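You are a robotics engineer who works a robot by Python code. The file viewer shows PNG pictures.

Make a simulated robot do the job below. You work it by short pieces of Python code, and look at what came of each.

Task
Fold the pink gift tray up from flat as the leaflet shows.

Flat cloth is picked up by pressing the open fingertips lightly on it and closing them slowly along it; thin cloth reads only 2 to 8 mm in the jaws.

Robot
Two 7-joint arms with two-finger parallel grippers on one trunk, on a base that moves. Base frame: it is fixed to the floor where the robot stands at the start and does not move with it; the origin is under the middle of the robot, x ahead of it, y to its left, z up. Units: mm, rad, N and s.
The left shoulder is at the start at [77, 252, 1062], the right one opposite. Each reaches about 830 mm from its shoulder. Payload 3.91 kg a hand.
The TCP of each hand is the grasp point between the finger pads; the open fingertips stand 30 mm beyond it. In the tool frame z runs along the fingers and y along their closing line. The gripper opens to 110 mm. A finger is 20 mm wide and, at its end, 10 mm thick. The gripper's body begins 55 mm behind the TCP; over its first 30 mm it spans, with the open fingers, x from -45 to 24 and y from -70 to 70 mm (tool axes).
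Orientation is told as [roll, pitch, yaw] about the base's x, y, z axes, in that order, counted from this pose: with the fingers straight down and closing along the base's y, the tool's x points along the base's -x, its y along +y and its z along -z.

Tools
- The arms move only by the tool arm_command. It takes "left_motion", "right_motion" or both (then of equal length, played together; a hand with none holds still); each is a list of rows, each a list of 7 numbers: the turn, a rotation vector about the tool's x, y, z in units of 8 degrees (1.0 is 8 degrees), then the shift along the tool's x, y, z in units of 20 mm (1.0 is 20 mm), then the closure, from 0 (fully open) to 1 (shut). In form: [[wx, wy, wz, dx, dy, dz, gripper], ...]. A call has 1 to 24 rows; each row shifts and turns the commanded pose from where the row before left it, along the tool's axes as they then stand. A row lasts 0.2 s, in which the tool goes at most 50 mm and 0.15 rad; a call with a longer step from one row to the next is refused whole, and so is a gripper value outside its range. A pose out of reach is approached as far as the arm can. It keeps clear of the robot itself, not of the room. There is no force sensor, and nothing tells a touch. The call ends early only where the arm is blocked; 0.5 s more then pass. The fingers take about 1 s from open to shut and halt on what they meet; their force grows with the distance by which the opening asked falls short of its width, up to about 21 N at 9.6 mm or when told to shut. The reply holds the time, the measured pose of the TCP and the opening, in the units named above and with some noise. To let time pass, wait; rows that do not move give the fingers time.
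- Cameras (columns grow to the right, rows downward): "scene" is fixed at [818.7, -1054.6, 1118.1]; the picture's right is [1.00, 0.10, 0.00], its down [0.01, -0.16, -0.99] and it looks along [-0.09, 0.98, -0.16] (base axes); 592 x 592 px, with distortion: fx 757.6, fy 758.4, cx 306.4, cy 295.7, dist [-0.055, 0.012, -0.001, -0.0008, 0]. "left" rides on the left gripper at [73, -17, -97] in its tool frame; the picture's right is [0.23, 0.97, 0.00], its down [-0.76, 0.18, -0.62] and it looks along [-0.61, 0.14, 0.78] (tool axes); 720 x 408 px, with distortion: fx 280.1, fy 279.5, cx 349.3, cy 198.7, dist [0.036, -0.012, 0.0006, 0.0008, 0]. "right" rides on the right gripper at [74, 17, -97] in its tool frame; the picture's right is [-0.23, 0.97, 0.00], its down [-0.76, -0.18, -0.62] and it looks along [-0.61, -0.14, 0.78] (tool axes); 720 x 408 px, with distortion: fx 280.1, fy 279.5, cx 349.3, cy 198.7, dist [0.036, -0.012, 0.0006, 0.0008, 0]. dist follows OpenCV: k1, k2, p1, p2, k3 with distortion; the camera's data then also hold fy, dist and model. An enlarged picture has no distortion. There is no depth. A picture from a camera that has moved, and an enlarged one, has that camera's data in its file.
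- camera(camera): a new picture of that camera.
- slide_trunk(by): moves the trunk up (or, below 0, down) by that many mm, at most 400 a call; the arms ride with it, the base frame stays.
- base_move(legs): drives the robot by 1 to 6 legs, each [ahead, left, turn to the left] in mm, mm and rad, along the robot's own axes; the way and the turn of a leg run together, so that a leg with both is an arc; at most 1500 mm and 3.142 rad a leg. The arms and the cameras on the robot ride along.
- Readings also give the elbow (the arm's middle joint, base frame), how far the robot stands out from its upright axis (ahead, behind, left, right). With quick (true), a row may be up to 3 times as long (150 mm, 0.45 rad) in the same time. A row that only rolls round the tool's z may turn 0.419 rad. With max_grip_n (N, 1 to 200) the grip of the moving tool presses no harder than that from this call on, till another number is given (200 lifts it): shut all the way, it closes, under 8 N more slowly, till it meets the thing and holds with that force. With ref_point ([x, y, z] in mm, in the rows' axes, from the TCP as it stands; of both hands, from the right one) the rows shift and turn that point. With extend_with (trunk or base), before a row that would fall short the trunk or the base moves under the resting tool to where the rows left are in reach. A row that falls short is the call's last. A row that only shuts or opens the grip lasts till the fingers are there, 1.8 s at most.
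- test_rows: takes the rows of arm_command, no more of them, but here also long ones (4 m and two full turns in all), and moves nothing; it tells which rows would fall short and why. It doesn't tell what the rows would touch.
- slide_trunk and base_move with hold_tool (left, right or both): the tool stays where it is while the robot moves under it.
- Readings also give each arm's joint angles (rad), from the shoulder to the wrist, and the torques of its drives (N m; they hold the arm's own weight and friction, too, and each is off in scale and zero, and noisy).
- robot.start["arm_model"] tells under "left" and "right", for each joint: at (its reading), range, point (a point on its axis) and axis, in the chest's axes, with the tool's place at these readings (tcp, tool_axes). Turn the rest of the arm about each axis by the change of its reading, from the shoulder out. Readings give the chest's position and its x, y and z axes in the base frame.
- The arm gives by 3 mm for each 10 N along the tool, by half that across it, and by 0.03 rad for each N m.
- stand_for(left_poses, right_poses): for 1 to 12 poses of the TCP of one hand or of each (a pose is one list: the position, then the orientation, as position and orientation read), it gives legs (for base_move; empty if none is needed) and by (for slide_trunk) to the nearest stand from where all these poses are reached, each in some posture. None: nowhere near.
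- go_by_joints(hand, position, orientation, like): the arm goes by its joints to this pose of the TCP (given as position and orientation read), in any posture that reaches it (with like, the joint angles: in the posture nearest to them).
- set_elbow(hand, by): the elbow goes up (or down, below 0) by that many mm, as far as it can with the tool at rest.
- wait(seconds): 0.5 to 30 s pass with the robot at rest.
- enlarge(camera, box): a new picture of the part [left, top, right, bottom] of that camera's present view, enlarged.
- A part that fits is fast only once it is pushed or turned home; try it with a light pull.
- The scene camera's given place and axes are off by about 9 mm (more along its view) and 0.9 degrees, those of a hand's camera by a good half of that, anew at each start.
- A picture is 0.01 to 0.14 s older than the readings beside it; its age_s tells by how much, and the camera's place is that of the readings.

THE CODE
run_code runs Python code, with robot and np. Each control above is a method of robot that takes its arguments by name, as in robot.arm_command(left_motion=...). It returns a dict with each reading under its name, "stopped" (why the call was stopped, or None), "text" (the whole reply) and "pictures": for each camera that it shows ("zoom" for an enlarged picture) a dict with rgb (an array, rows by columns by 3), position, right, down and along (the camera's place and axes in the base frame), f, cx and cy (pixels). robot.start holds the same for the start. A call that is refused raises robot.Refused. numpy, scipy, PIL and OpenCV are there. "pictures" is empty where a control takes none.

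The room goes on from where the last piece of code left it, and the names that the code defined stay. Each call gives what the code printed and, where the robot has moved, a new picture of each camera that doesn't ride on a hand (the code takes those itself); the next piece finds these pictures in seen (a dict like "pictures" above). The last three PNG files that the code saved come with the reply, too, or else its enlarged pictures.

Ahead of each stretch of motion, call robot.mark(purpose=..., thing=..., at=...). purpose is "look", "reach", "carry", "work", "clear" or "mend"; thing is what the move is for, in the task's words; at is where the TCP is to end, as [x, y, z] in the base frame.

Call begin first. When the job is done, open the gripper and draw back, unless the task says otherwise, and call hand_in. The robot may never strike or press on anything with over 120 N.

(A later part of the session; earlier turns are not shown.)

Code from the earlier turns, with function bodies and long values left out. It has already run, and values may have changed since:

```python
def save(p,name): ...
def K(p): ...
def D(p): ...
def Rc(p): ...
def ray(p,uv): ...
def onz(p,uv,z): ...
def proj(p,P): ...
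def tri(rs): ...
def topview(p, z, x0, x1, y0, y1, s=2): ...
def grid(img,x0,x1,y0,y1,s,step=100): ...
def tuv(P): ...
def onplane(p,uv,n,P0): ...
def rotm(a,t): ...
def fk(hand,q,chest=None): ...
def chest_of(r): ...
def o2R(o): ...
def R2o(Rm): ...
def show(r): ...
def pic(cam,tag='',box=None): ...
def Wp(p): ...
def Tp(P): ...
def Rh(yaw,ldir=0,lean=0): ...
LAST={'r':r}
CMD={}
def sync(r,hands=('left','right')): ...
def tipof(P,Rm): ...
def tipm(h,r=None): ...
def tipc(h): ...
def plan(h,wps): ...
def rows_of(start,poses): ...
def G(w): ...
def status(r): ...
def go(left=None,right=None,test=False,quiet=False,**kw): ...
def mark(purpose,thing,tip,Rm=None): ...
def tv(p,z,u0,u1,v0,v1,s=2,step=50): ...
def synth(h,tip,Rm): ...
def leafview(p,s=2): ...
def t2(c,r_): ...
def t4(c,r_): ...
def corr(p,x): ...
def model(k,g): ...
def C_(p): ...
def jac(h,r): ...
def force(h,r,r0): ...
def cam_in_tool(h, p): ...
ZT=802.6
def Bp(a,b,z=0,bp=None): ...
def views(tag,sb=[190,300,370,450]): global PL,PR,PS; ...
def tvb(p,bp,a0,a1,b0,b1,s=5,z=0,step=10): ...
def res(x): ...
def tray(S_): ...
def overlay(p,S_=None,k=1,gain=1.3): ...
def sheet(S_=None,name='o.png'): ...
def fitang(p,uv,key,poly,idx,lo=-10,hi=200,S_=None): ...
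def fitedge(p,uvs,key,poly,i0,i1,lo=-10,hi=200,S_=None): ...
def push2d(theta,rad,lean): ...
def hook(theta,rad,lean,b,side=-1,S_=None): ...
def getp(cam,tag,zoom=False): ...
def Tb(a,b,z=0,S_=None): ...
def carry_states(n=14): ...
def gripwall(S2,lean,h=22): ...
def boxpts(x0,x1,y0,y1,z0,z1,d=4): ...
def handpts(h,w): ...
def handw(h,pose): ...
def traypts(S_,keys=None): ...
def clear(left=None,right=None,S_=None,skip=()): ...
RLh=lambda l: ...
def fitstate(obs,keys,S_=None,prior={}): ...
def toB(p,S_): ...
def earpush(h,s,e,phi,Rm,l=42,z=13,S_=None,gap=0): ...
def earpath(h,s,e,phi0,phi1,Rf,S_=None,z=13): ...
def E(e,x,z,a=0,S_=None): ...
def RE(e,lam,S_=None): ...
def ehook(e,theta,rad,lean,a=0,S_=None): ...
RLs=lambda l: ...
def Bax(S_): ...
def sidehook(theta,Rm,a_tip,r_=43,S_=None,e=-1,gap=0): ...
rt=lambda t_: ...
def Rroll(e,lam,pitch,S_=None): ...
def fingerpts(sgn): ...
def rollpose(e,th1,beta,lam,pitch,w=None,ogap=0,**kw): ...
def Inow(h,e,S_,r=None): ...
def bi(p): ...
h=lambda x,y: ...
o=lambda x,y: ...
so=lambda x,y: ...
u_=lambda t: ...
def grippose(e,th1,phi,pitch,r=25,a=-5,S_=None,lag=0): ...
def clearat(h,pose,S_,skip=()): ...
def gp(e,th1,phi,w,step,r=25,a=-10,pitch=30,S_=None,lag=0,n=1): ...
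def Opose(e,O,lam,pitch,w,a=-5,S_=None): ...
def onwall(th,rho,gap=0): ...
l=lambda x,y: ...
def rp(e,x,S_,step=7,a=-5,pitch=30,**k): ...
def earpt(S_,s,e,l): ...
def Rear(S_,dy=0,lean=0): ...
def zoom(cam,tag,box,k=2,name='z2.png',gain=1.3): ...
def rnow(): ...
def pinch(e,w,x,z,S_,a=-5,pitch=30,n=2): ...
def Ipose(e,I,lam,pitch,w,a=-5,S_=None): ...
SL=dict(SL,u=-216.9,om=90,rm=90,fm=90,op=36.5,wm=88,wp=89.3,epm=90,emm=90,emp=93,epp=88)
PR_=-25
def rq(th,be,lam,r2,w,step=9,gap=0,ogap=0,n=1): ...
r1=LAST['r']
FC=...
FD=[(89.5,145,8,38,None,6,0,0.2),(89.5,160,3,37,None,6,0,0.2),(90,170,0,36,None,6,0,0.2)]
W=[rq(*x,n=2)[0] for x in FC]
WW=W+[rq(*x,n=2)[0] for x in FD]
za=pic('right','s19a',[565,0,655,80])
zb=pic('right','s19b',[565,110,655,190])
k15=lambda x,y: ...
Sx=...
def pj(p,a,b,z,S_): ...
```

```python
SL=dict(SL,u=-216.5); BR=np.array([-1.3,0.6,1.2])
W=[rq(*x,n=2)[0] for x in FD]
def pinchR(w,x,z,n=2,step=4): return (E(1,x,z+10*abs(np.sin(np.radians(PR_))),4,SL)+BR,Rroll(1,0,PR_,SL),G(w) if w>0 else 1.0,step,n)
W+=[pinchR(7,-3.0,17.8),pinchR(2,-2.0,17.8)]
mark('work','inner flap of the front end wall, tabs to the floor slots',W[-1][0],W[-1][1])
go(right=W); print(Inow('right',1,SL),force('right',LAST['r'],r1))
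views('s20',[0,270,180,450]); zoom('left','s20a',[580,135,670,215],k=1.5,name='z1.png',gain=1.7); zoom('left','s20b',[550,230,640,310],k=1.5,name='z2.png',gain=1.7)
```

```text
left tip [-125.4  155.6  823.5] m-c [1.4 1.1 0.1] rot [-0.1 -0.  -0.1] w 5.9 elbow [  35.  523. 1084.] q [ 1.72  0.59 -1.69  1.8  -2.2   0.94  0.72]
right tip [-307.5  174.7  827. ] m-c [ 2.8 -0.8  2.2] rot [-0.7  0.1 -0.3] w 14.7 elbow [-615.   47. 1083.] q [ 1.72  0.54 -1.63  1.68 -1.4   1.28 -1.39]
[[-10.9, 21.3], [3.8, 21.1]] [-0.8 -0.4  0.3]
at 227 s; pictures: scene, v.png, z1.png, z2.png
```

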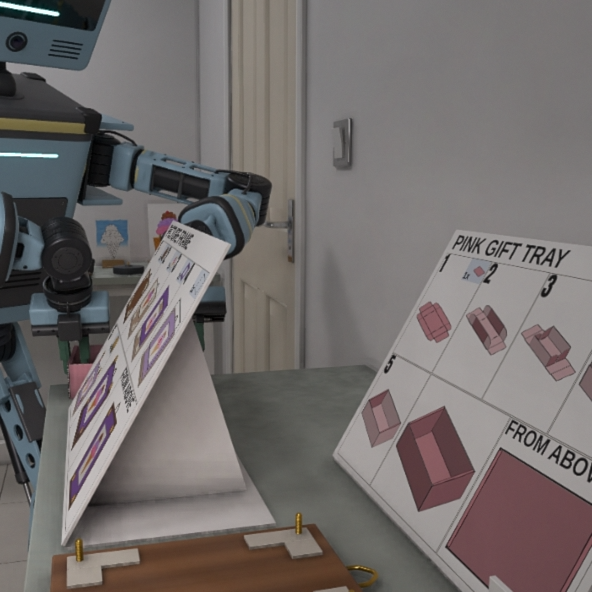

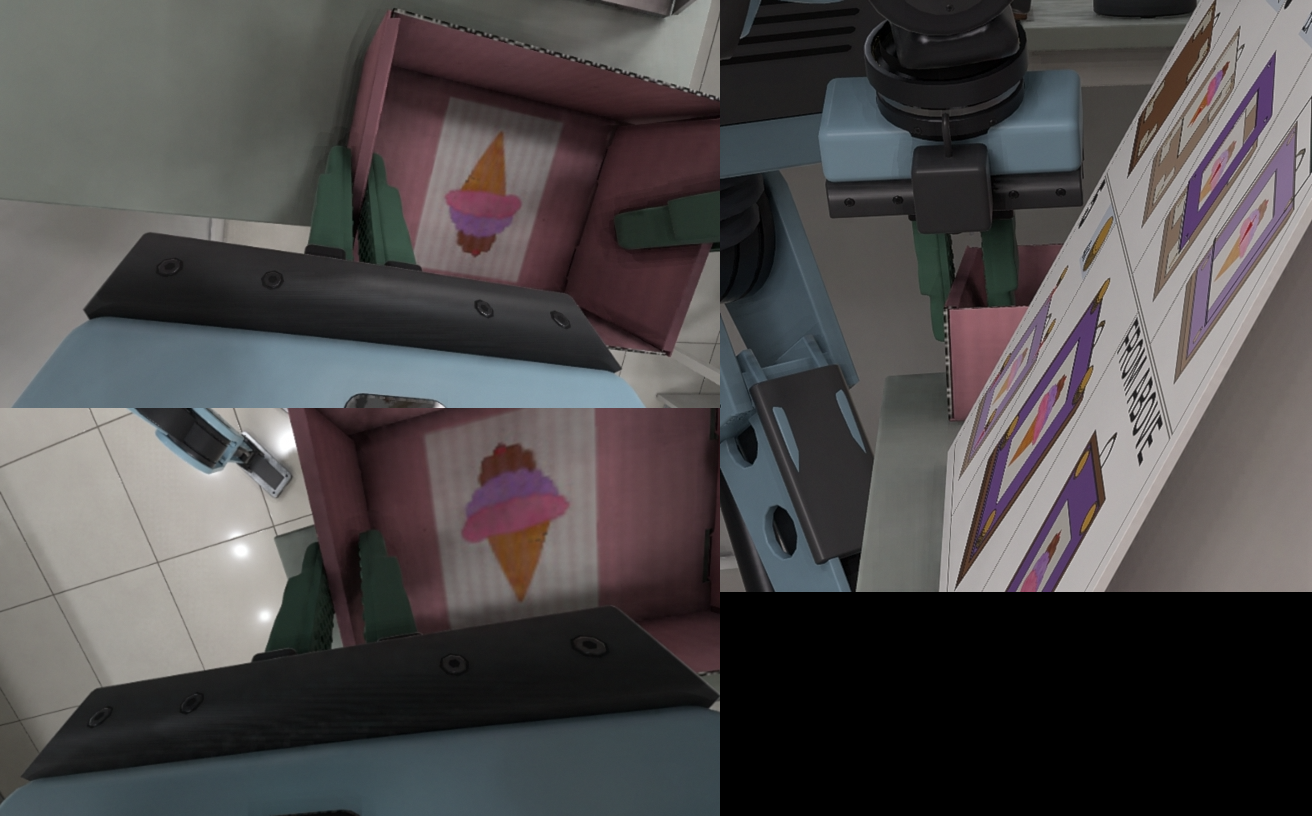

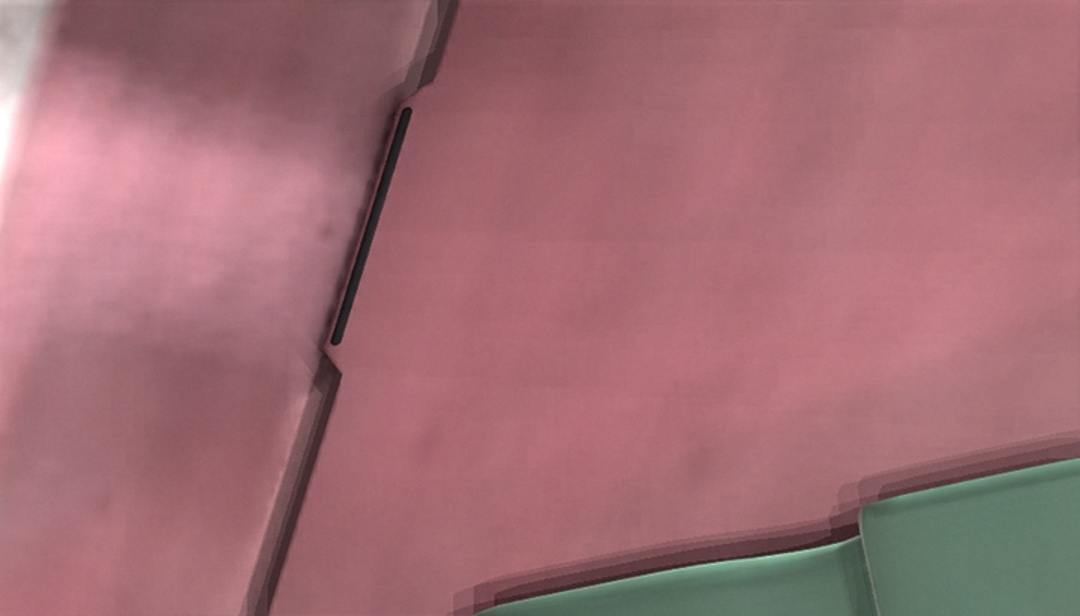

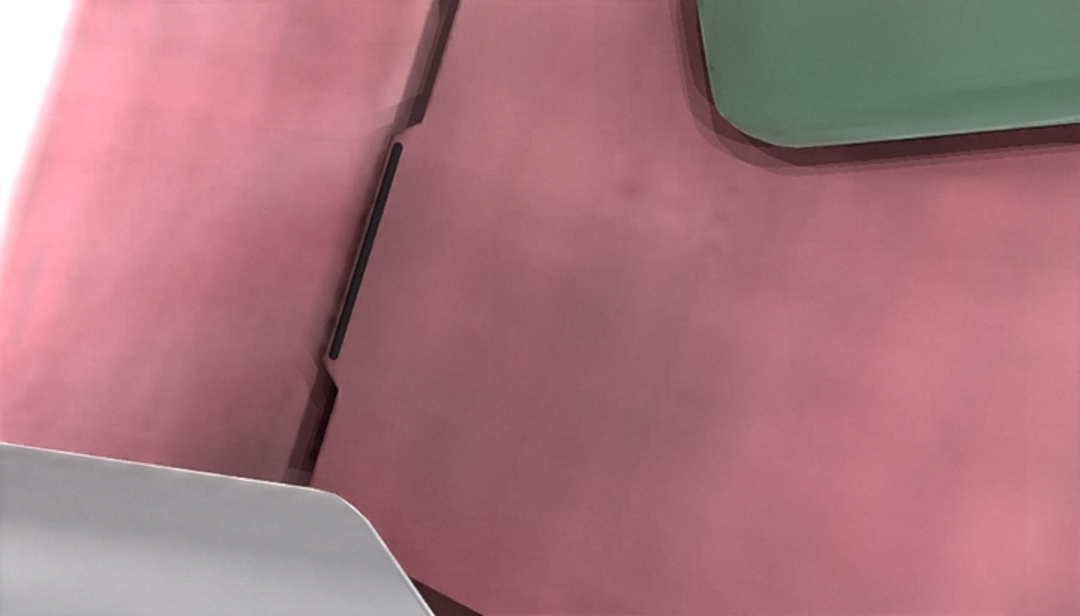

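```python
zr=zoom('right','s20r',[270,0,720,270],name='z1.png'); zl=zoom('left','s20l',[380,60,720,380],name='z2.png'); zs=zoom('scene','s20s',[50,335,110,400],k=1.5,name='z3.png')
```

```text
at 227 s; pictures: z1.png, z2.png, z3.png
```

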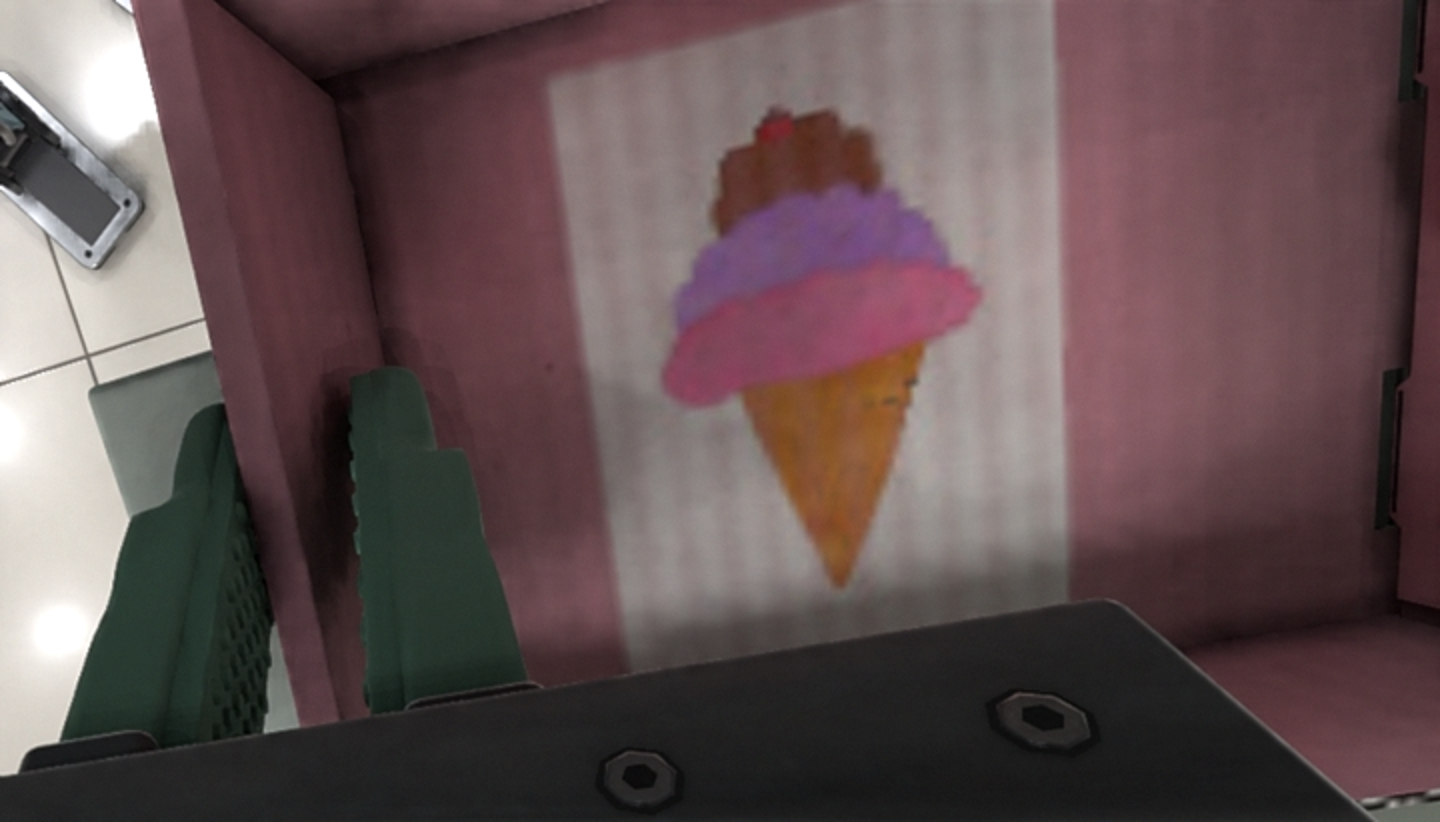

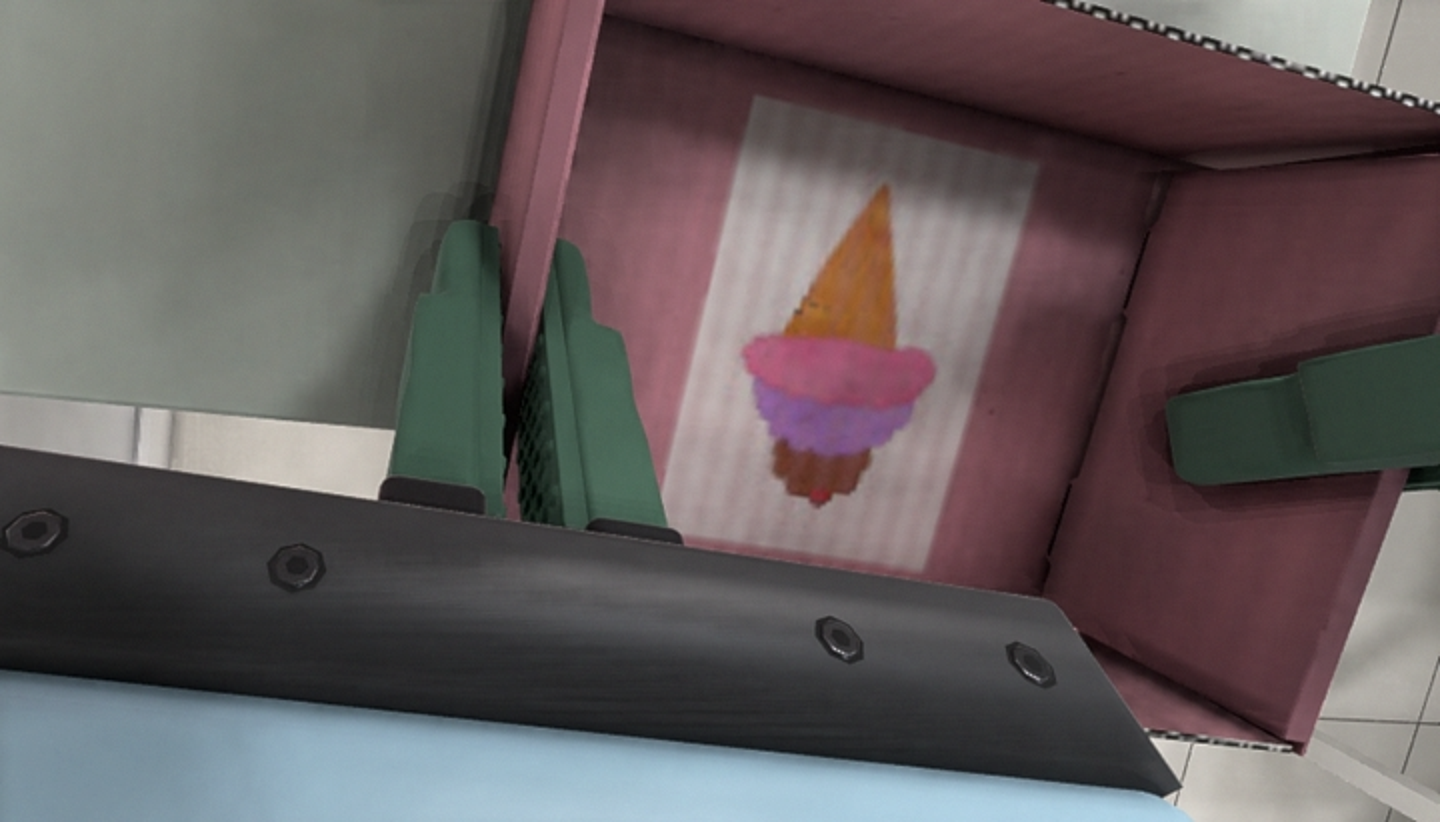

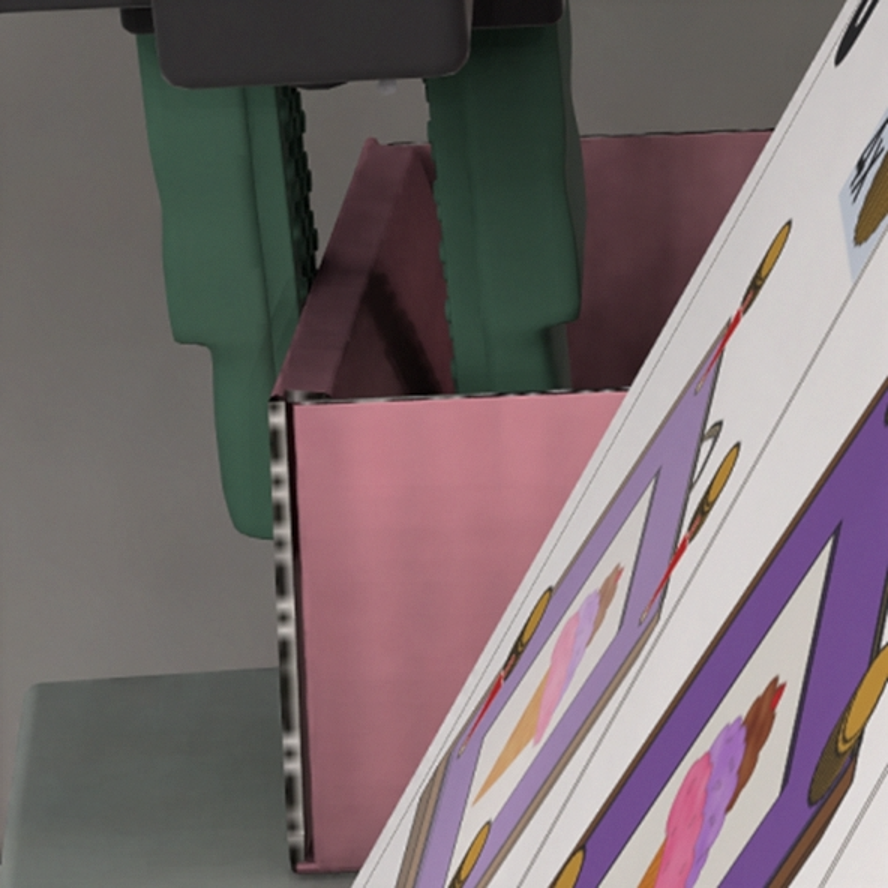

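```python
Sa=fitstate([(zr,h(548,78),(55.7,39.5)),(zr,h(1383,372),(-21.1,-89.1)),(zr,h(1375,529),(-48.7,-89.1)),(zr,h(1399,101),(21.1,-89.1))],['u','v','ang'],SL)
Sb=fitstate([(zl,h(756,96),(-55.7,-39.5)),(zl,h(1041,163),(-55.7,39.5)),(zl,h(924,572),(55.7,39.5))],['u','v','ang'],SL)
for S_ in (Sa,Sb): print(Inow('right',1,S_),Inow('left',-1,S_))
Sc=fitstate([(zl,h(1170,173),('fp',3)),(zr,h(335,98),('fp',2))],['fp'],dict(Sb,op=89,rp=92,fp=72))
for nm,S_ in (('a',Sa),('b',Sb)):
    for p,uv in ((zl,h(1170,173)),(zr,h(335,98))):
        for zz in (3.2,): print(nm,toB(Tp(onz(C_(p),uv,ZT-1+zz)),S_).round(1))
```

```text
{'u': -220.1, 'v': 161.9, 'ang': 86.3} res [-3.  -0.8  1.2  0.2  0.5  1.8  1.  -0.3]
{'u': -218.6, 'v': 167.5, 'ang': 86.7} res [-0.7 -0.9  0.3  0.3  0.5  0.8]
[[-14.3, 21.3], [0.4, 21.1]] [[-3.1, 16.9], [2.8, 16.9]]
[[-13.2, 21.3], [1.5, 21.1]] [[-4.2, 16.9], [1.7, 16.9]]
{'fp': 70.6} res [  5.6  -0.7  -6.6 -19.8]
a [-55.   72.4   2.2]
a [60.  74.1  2.2]
b [-60.2  73.9   2.2]
b [54.8 74.8  2.2]
at 227 s; pictures: none, as the robot has not moved
```

```python
SL=dict(SL,u=-219.0,v=164.7); BR=np.array([-1.5,0.6,0.3])
def pR(O,w,z,n=2,step=6,wc=None): 
    return (E(1,O-w/2,z+10*abs(np.sin(np.radians(PR_))),4,SL)+BR,Rroll(1,0,PR_,SL),G(w if wc is None else wc),step,n)
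W=[pR(1.7,19,20),pR(2.0,24,7,n=3)]
mark('mend','front flap jammed on the floor: pinch lower, next to the tabs',W[-1][0],W[-1][1])
go(right=W); r2_=LAST['r']; print(Inow('right',1,SL))
W=[pR(1.1,17,7,wc=15),pR(1.0,11,7.2,wc=7),pR(1.0,6.1,7.4,wc=0)]
mark('work','tabs of the front flap into the floor slots',W[-1][0],W[-1][1])
go(right=W); print(Inow('right',1,SL),force('right',LAST['r'],r2_))
views('s21',[0,270,180,450]); zoom('left','s21a',[590,135,680,215],k=1.5,name='z1.png',gain=1.7); zoom('left','s21b',[555,230,645,310],k=1.5,name='z2.png',gain=1.7)
```

```text
left tip [-124.6  154.6  822.1] m-c [ 2.1  0.  -1.3] rot [-0.1 -0.  -0.1] w 5.8 elbow [  37.  523. 1084.] q [ 1.72  0.59 -1.69  1.8  -2.2   0.94  0.72]
right tip [-304.7  175.2  813.8] m-c [0.3 0.7 0.7] rot [0.  0.2 0.2] w 23.9 elbow [-611.   47. 1076.] q [ 1.7   0.52 -1.64  1.64 -1.4   1.29 -1.4 ]
[[-20.7, 8.0], [3.2, 8.0]]
left tip [-126.2  156.4  824.1] m-c [0.5 1.8 0.7] rot [-0.2 -0.  -0.1] w 5.8 elbow [  37.  523. 1086.] q [ 1.72  0.58 -1.69  1.8  -2.2   0.94  0.72]
right tip [-312.8  176.2  812.5] m-c [ 0.3  1.2 -1.1] rot [ 0.   0.3 -0.1] w 6.4 elbow [-619.   46. 1074.] q [ 1.7   0.54 -1.64  1.67 -1.4   1.28 -1.4 ]
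[[-3.9, 6.6], [2.5, 6.6]] [-1.4 -0.7  0.6]
at 230 s; pictures: scene, v.png, z1.png, z2.png
```

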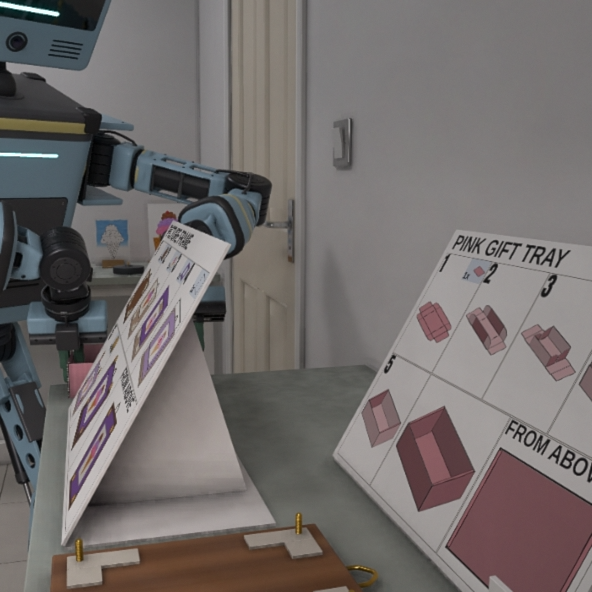

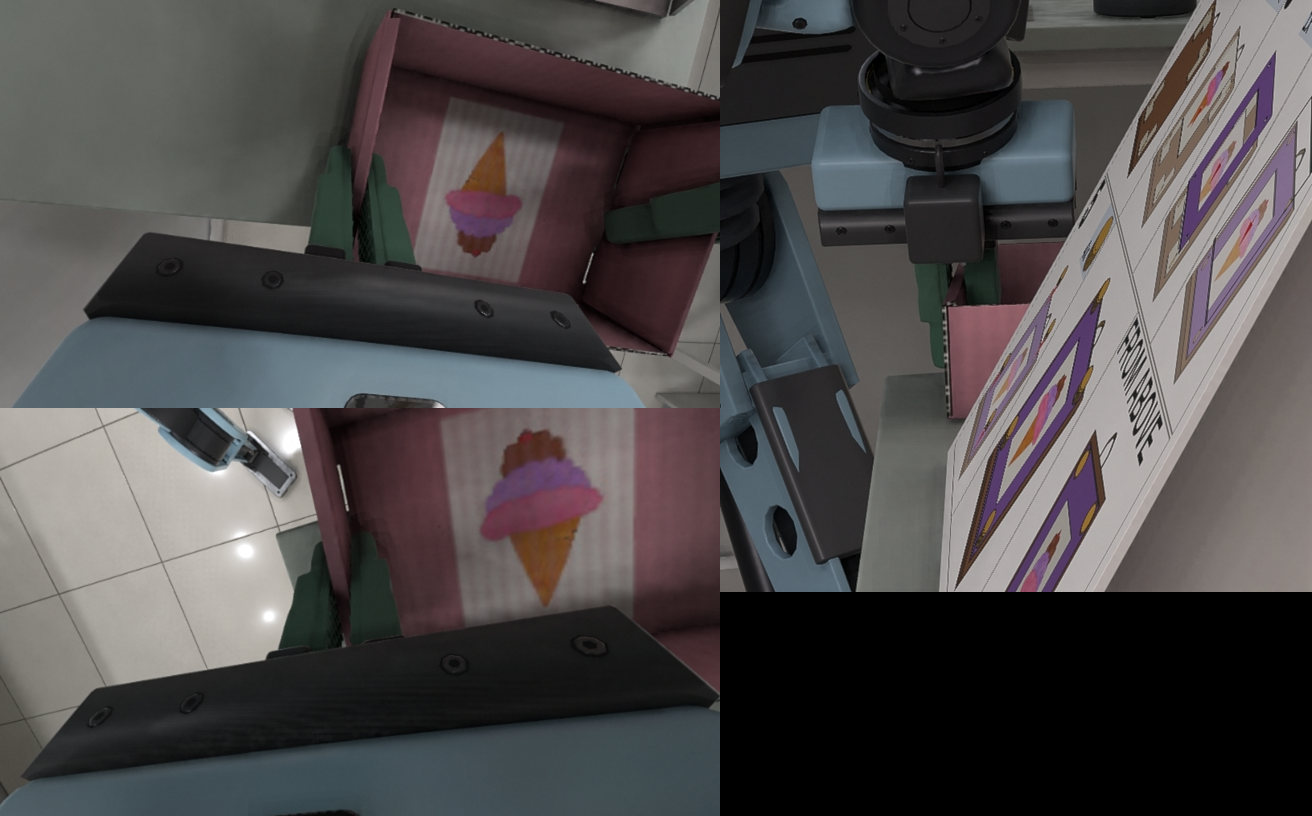

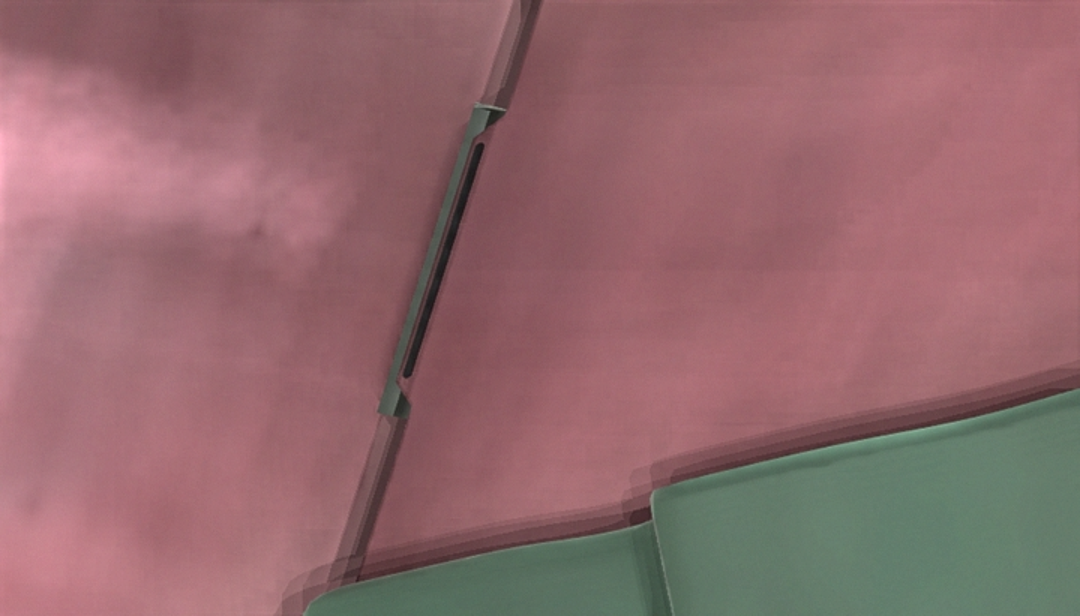

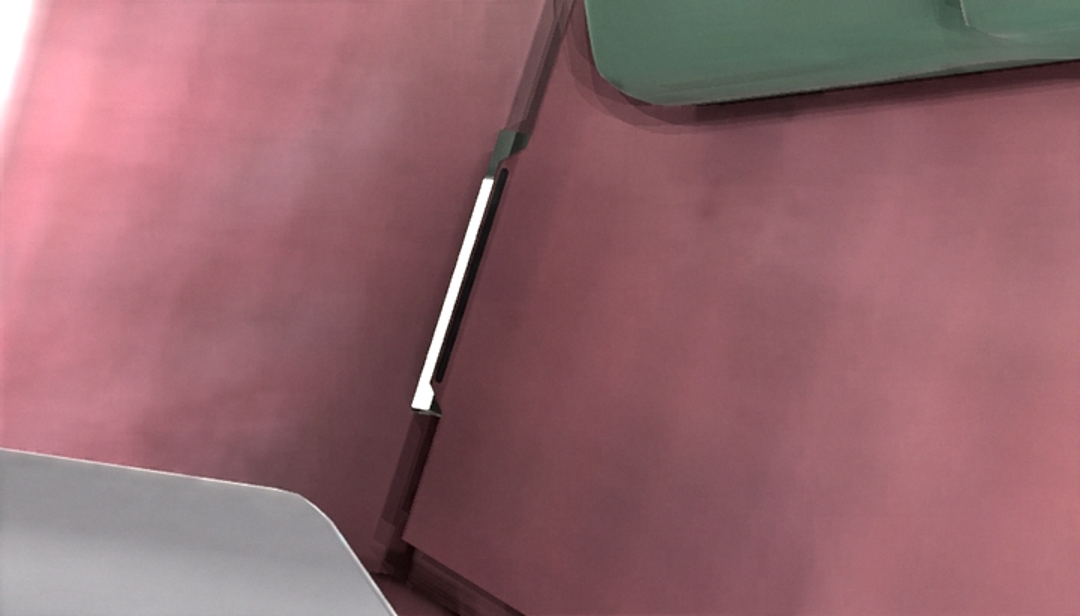

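```python
r3=LAST['r']; tl,tr=tipc('left'),tipc('right')
mark('work','tabs of both inner flaps, pressed home into the floor slots',tr+[0,0,-3.5],CMD['right'][1])
go(left=[(tl,None,1.0,1,2),(tl+[0,0,-5.5],None,1.0,1.5)],right=[(tr,None,1.0,1,2),(tr+[0,0,-3.5],None,1.0,1)],max_grip_n=7)
print(Inow('left',-1,SL),Inow('right',1,SL),force('left',LAST['r'],r3),force('right',LAST['r'],r3))
views('s22',[0,270,180,450]); zoom('left','s22a',[590,135,680,215],k=1.5,name='z1.png',gain=1.7); zoom('left','s22b',[555,230,645,310],k=1.5,name='z2.png',gain=1.7)
```

```text
left tip [-126.3  154.4  823.1] m-c [ 0.5 -0.2  5.2] rot [ 0.   0.3 -0.1] w 5.8 elbow [  36.  524. 1082.] q [ 1.71  0.58 -1.69  1.8  -2.2   0.94  0.72]
right tip [-311.4  174.6  810.7] m-c [ 1.6 -0.4  0.6] rot [-0.2  0.3 -0. ] w 6.5 elbow [-616.   47. 1078.] q [ 1.69  0.54 -1.64  1.66 -1.4   1.28 -1.41]
[[-4.8, 16.4], [1.0, 16.4]] [[-5.4, 4.8], [1.1, 4.8]] [-0.7  1.  -7.1] [ 0.8  1.8 -7. ]
at 232 s; pictures: scene, v.png, z1.png, z2.png
```

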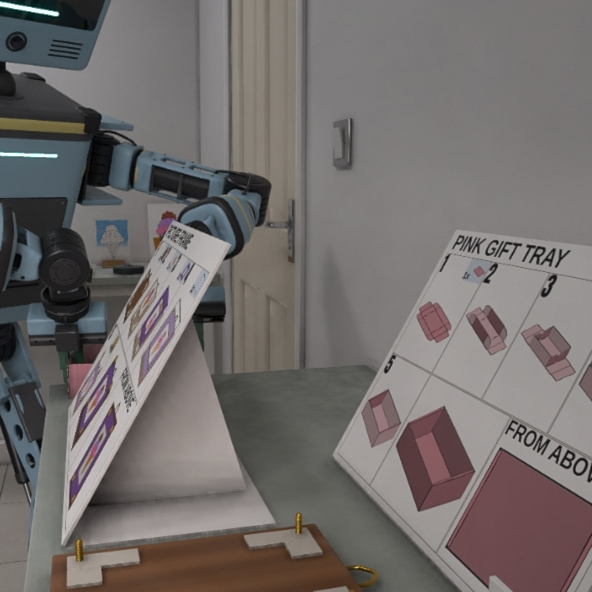

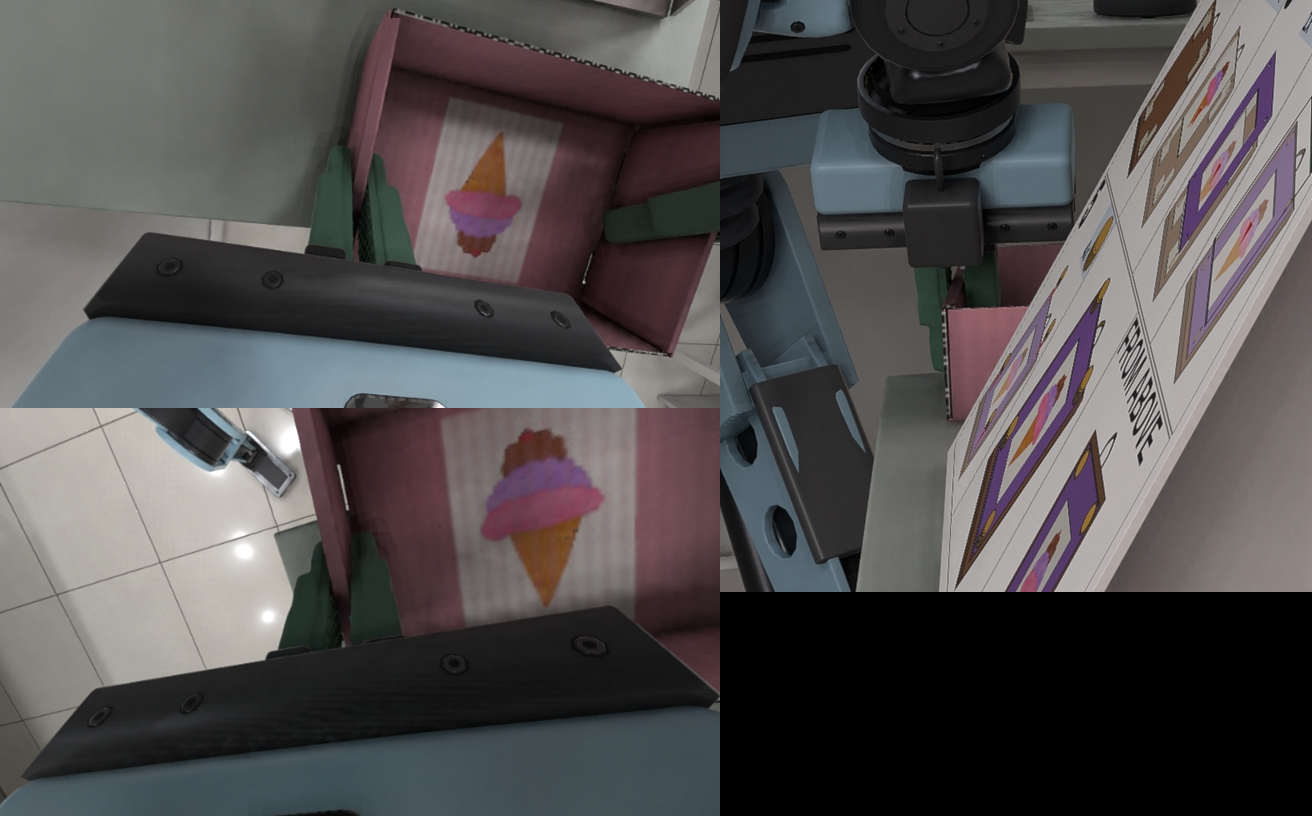

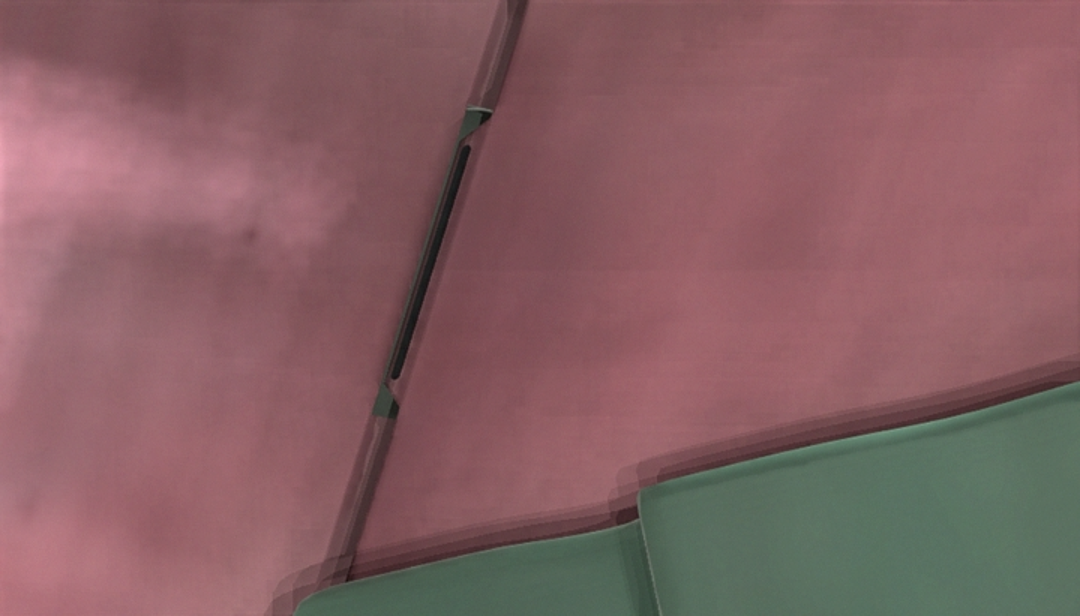

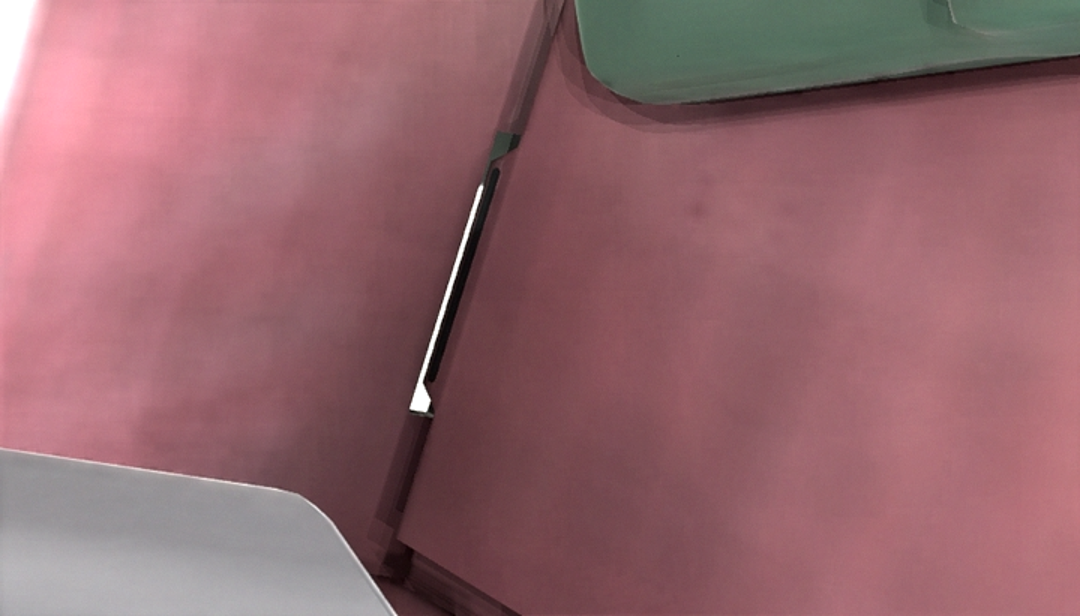

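```python
tl,tr=tipc('left'),tipc('right')
go(left=[(tl+[0,0,-7],None,1.0,1.8)],right=[(tr+[0,0,-4.5],None,1.0,1.2)],max_grip_n=6)
print(Inow('left',-1,SL),Inow('right',1,SL),force('left',LAST['r'],r3),force('right',LAST['r'],r3))
views('s23',[0,270,180,450]); zoom('left','s23a',[590,135,680,215],k=1.5,name='z1.png',gain=1.7); zoom('left','s23b',[555,230,645,310],k=1.5,name='z2.png',gain=1.7)
```

```text
left tip [-126.   154.2  816.9] m-c [ 0.8 -0.3  6. ] rot [0.3 0.7 0. ] w 5.9 elbow [  36.  524. 1080.] q [ 1.7   0.58 -1.69  1.79 -2.22  0.93  0.72]
right tip [-313.1  174.5  808.1] m-c [-0.1 -0.4  2.6] rot [-0.2  0.1 -0.1] w 6.6 elbow [-619.   48. 1072.] q [ 1.69  0.54 -1.64  1.66 -1.41  1.28 -1.41]
[[-4.5, 10.2], [1.4, 10.2]] [[-3.8, 2.3], [2.8, 2.3]] [-0.5 -0.1 -7.7] [ -0.    1.  -10.4]
at 233 s; pictures: scene, v.png, z1.png, z2.png
```

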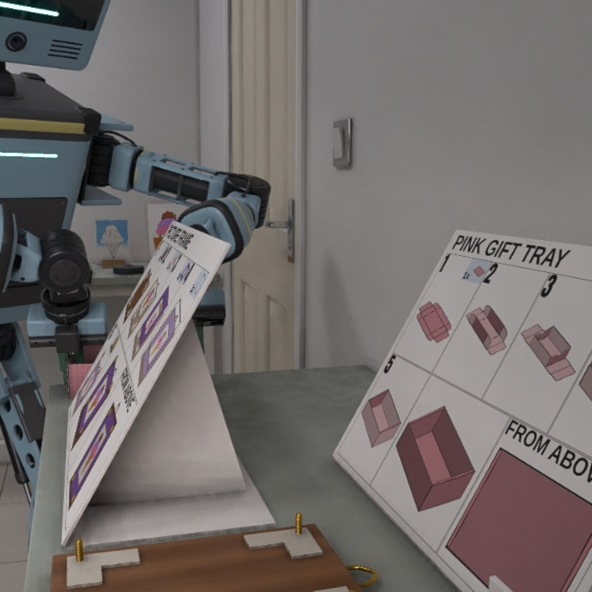

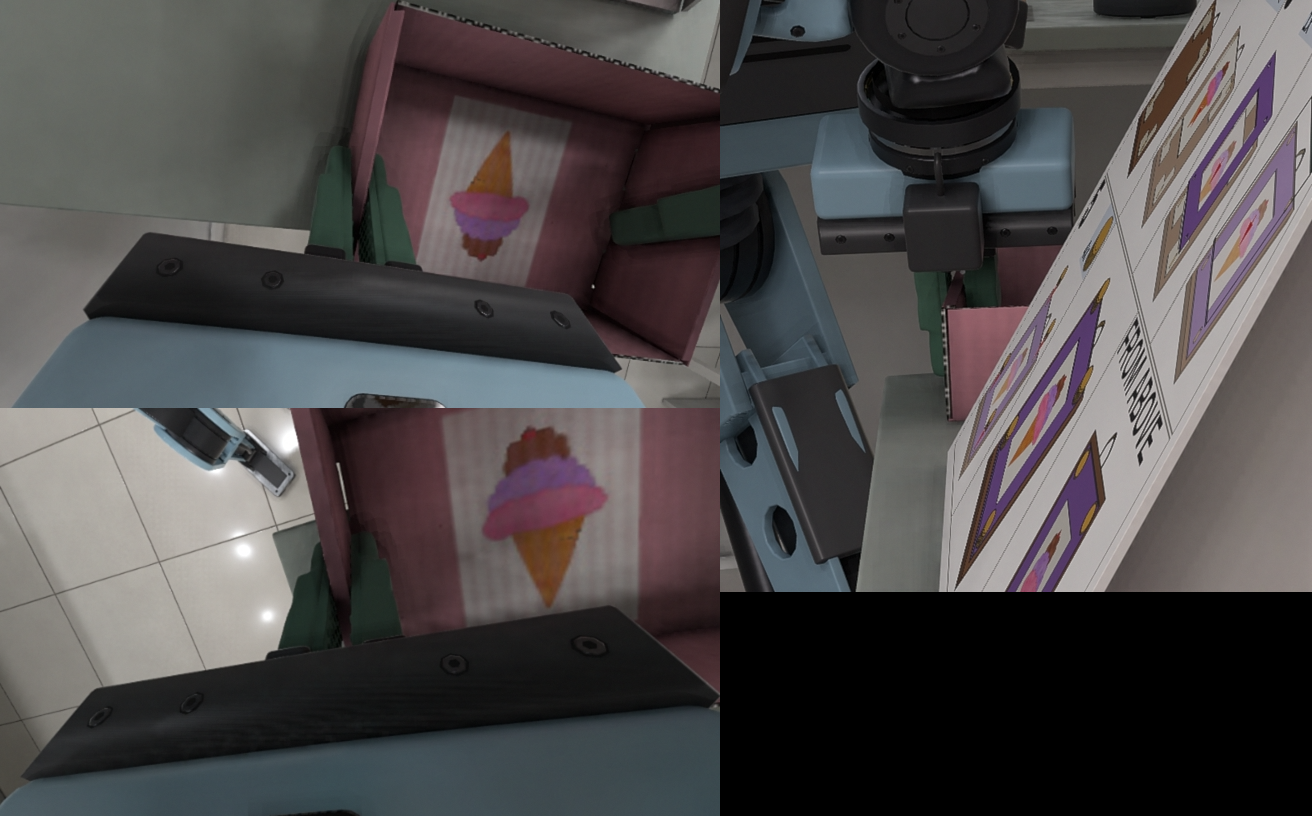

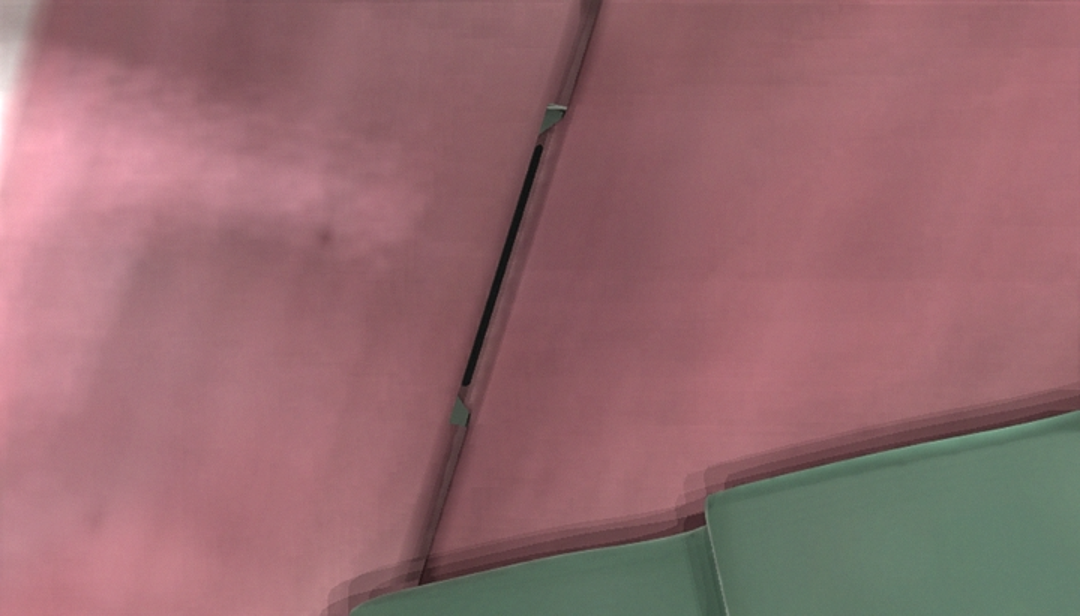

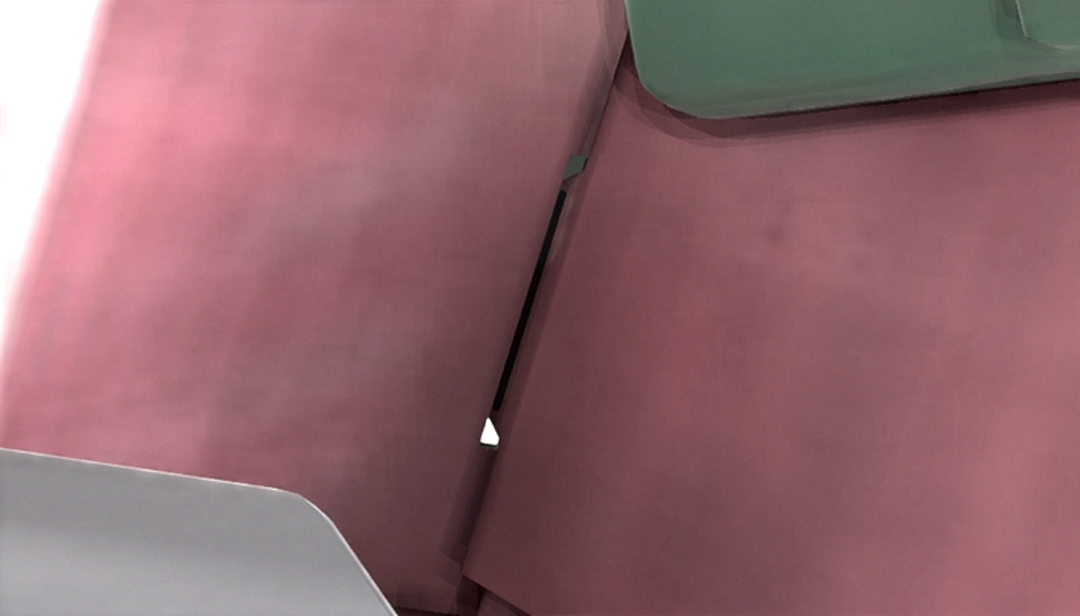

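```python
tr=tipc('right')
W=[(tr+[0,0,2.2],None,1.0,3),(tr+[0.5,0,3],None,G(24),3,3),(tr+[1,0,32],None,G(30),15),(tr+[-3,0,75],Rroll(1,12,-20,SL),G(34),22)]
clear(right=W,S_=dict(SL,op=90,rp=90,fp=90,emp=90,epp=90),skip=('om','rm','fm','emm','epm','floor'))
mark('clear','front end wall of the pink gift tray',W[-1][0],W[-1][1])
go(right=W[:2],quiet=True)
za=zoom('left','s24a',[590,135,680,215],k=1.5,name='z1.png',gain=1.7); zoom('left','s24b',[555,230,645,310],k=1.5,name='z2.png',gain=1.7)
print(LAST['r']['right_grip_width'],Inow('right',1,SL)); views('s24',[0,270,180,450])
```

```text
8 rows; clearances <30: {'lf:table': (5.9, 0), 'lb:wp': (20.4, 0), 'rf:table': (3.5, 0), 'rf:emp': (1.5, 0), 'rf:epp': (1.5, 0), 'rf:op': (0.5, 0), 'rf:rp': (0.1, 0), 'rf:fp': (0.4, 0), 'rb:wm': (25.5, 0), 'rb:emp': (23.1, 0), 'rb:op': (20.8, 0), 'rb:rp': (20.8, 0), 'rb:fp': (20.8, 0)}
23.8 [[-14.1, 1.5], [9.7, 1.5]]
at 234 s; pictures: scene, z1.png, z2.png, v.png
```

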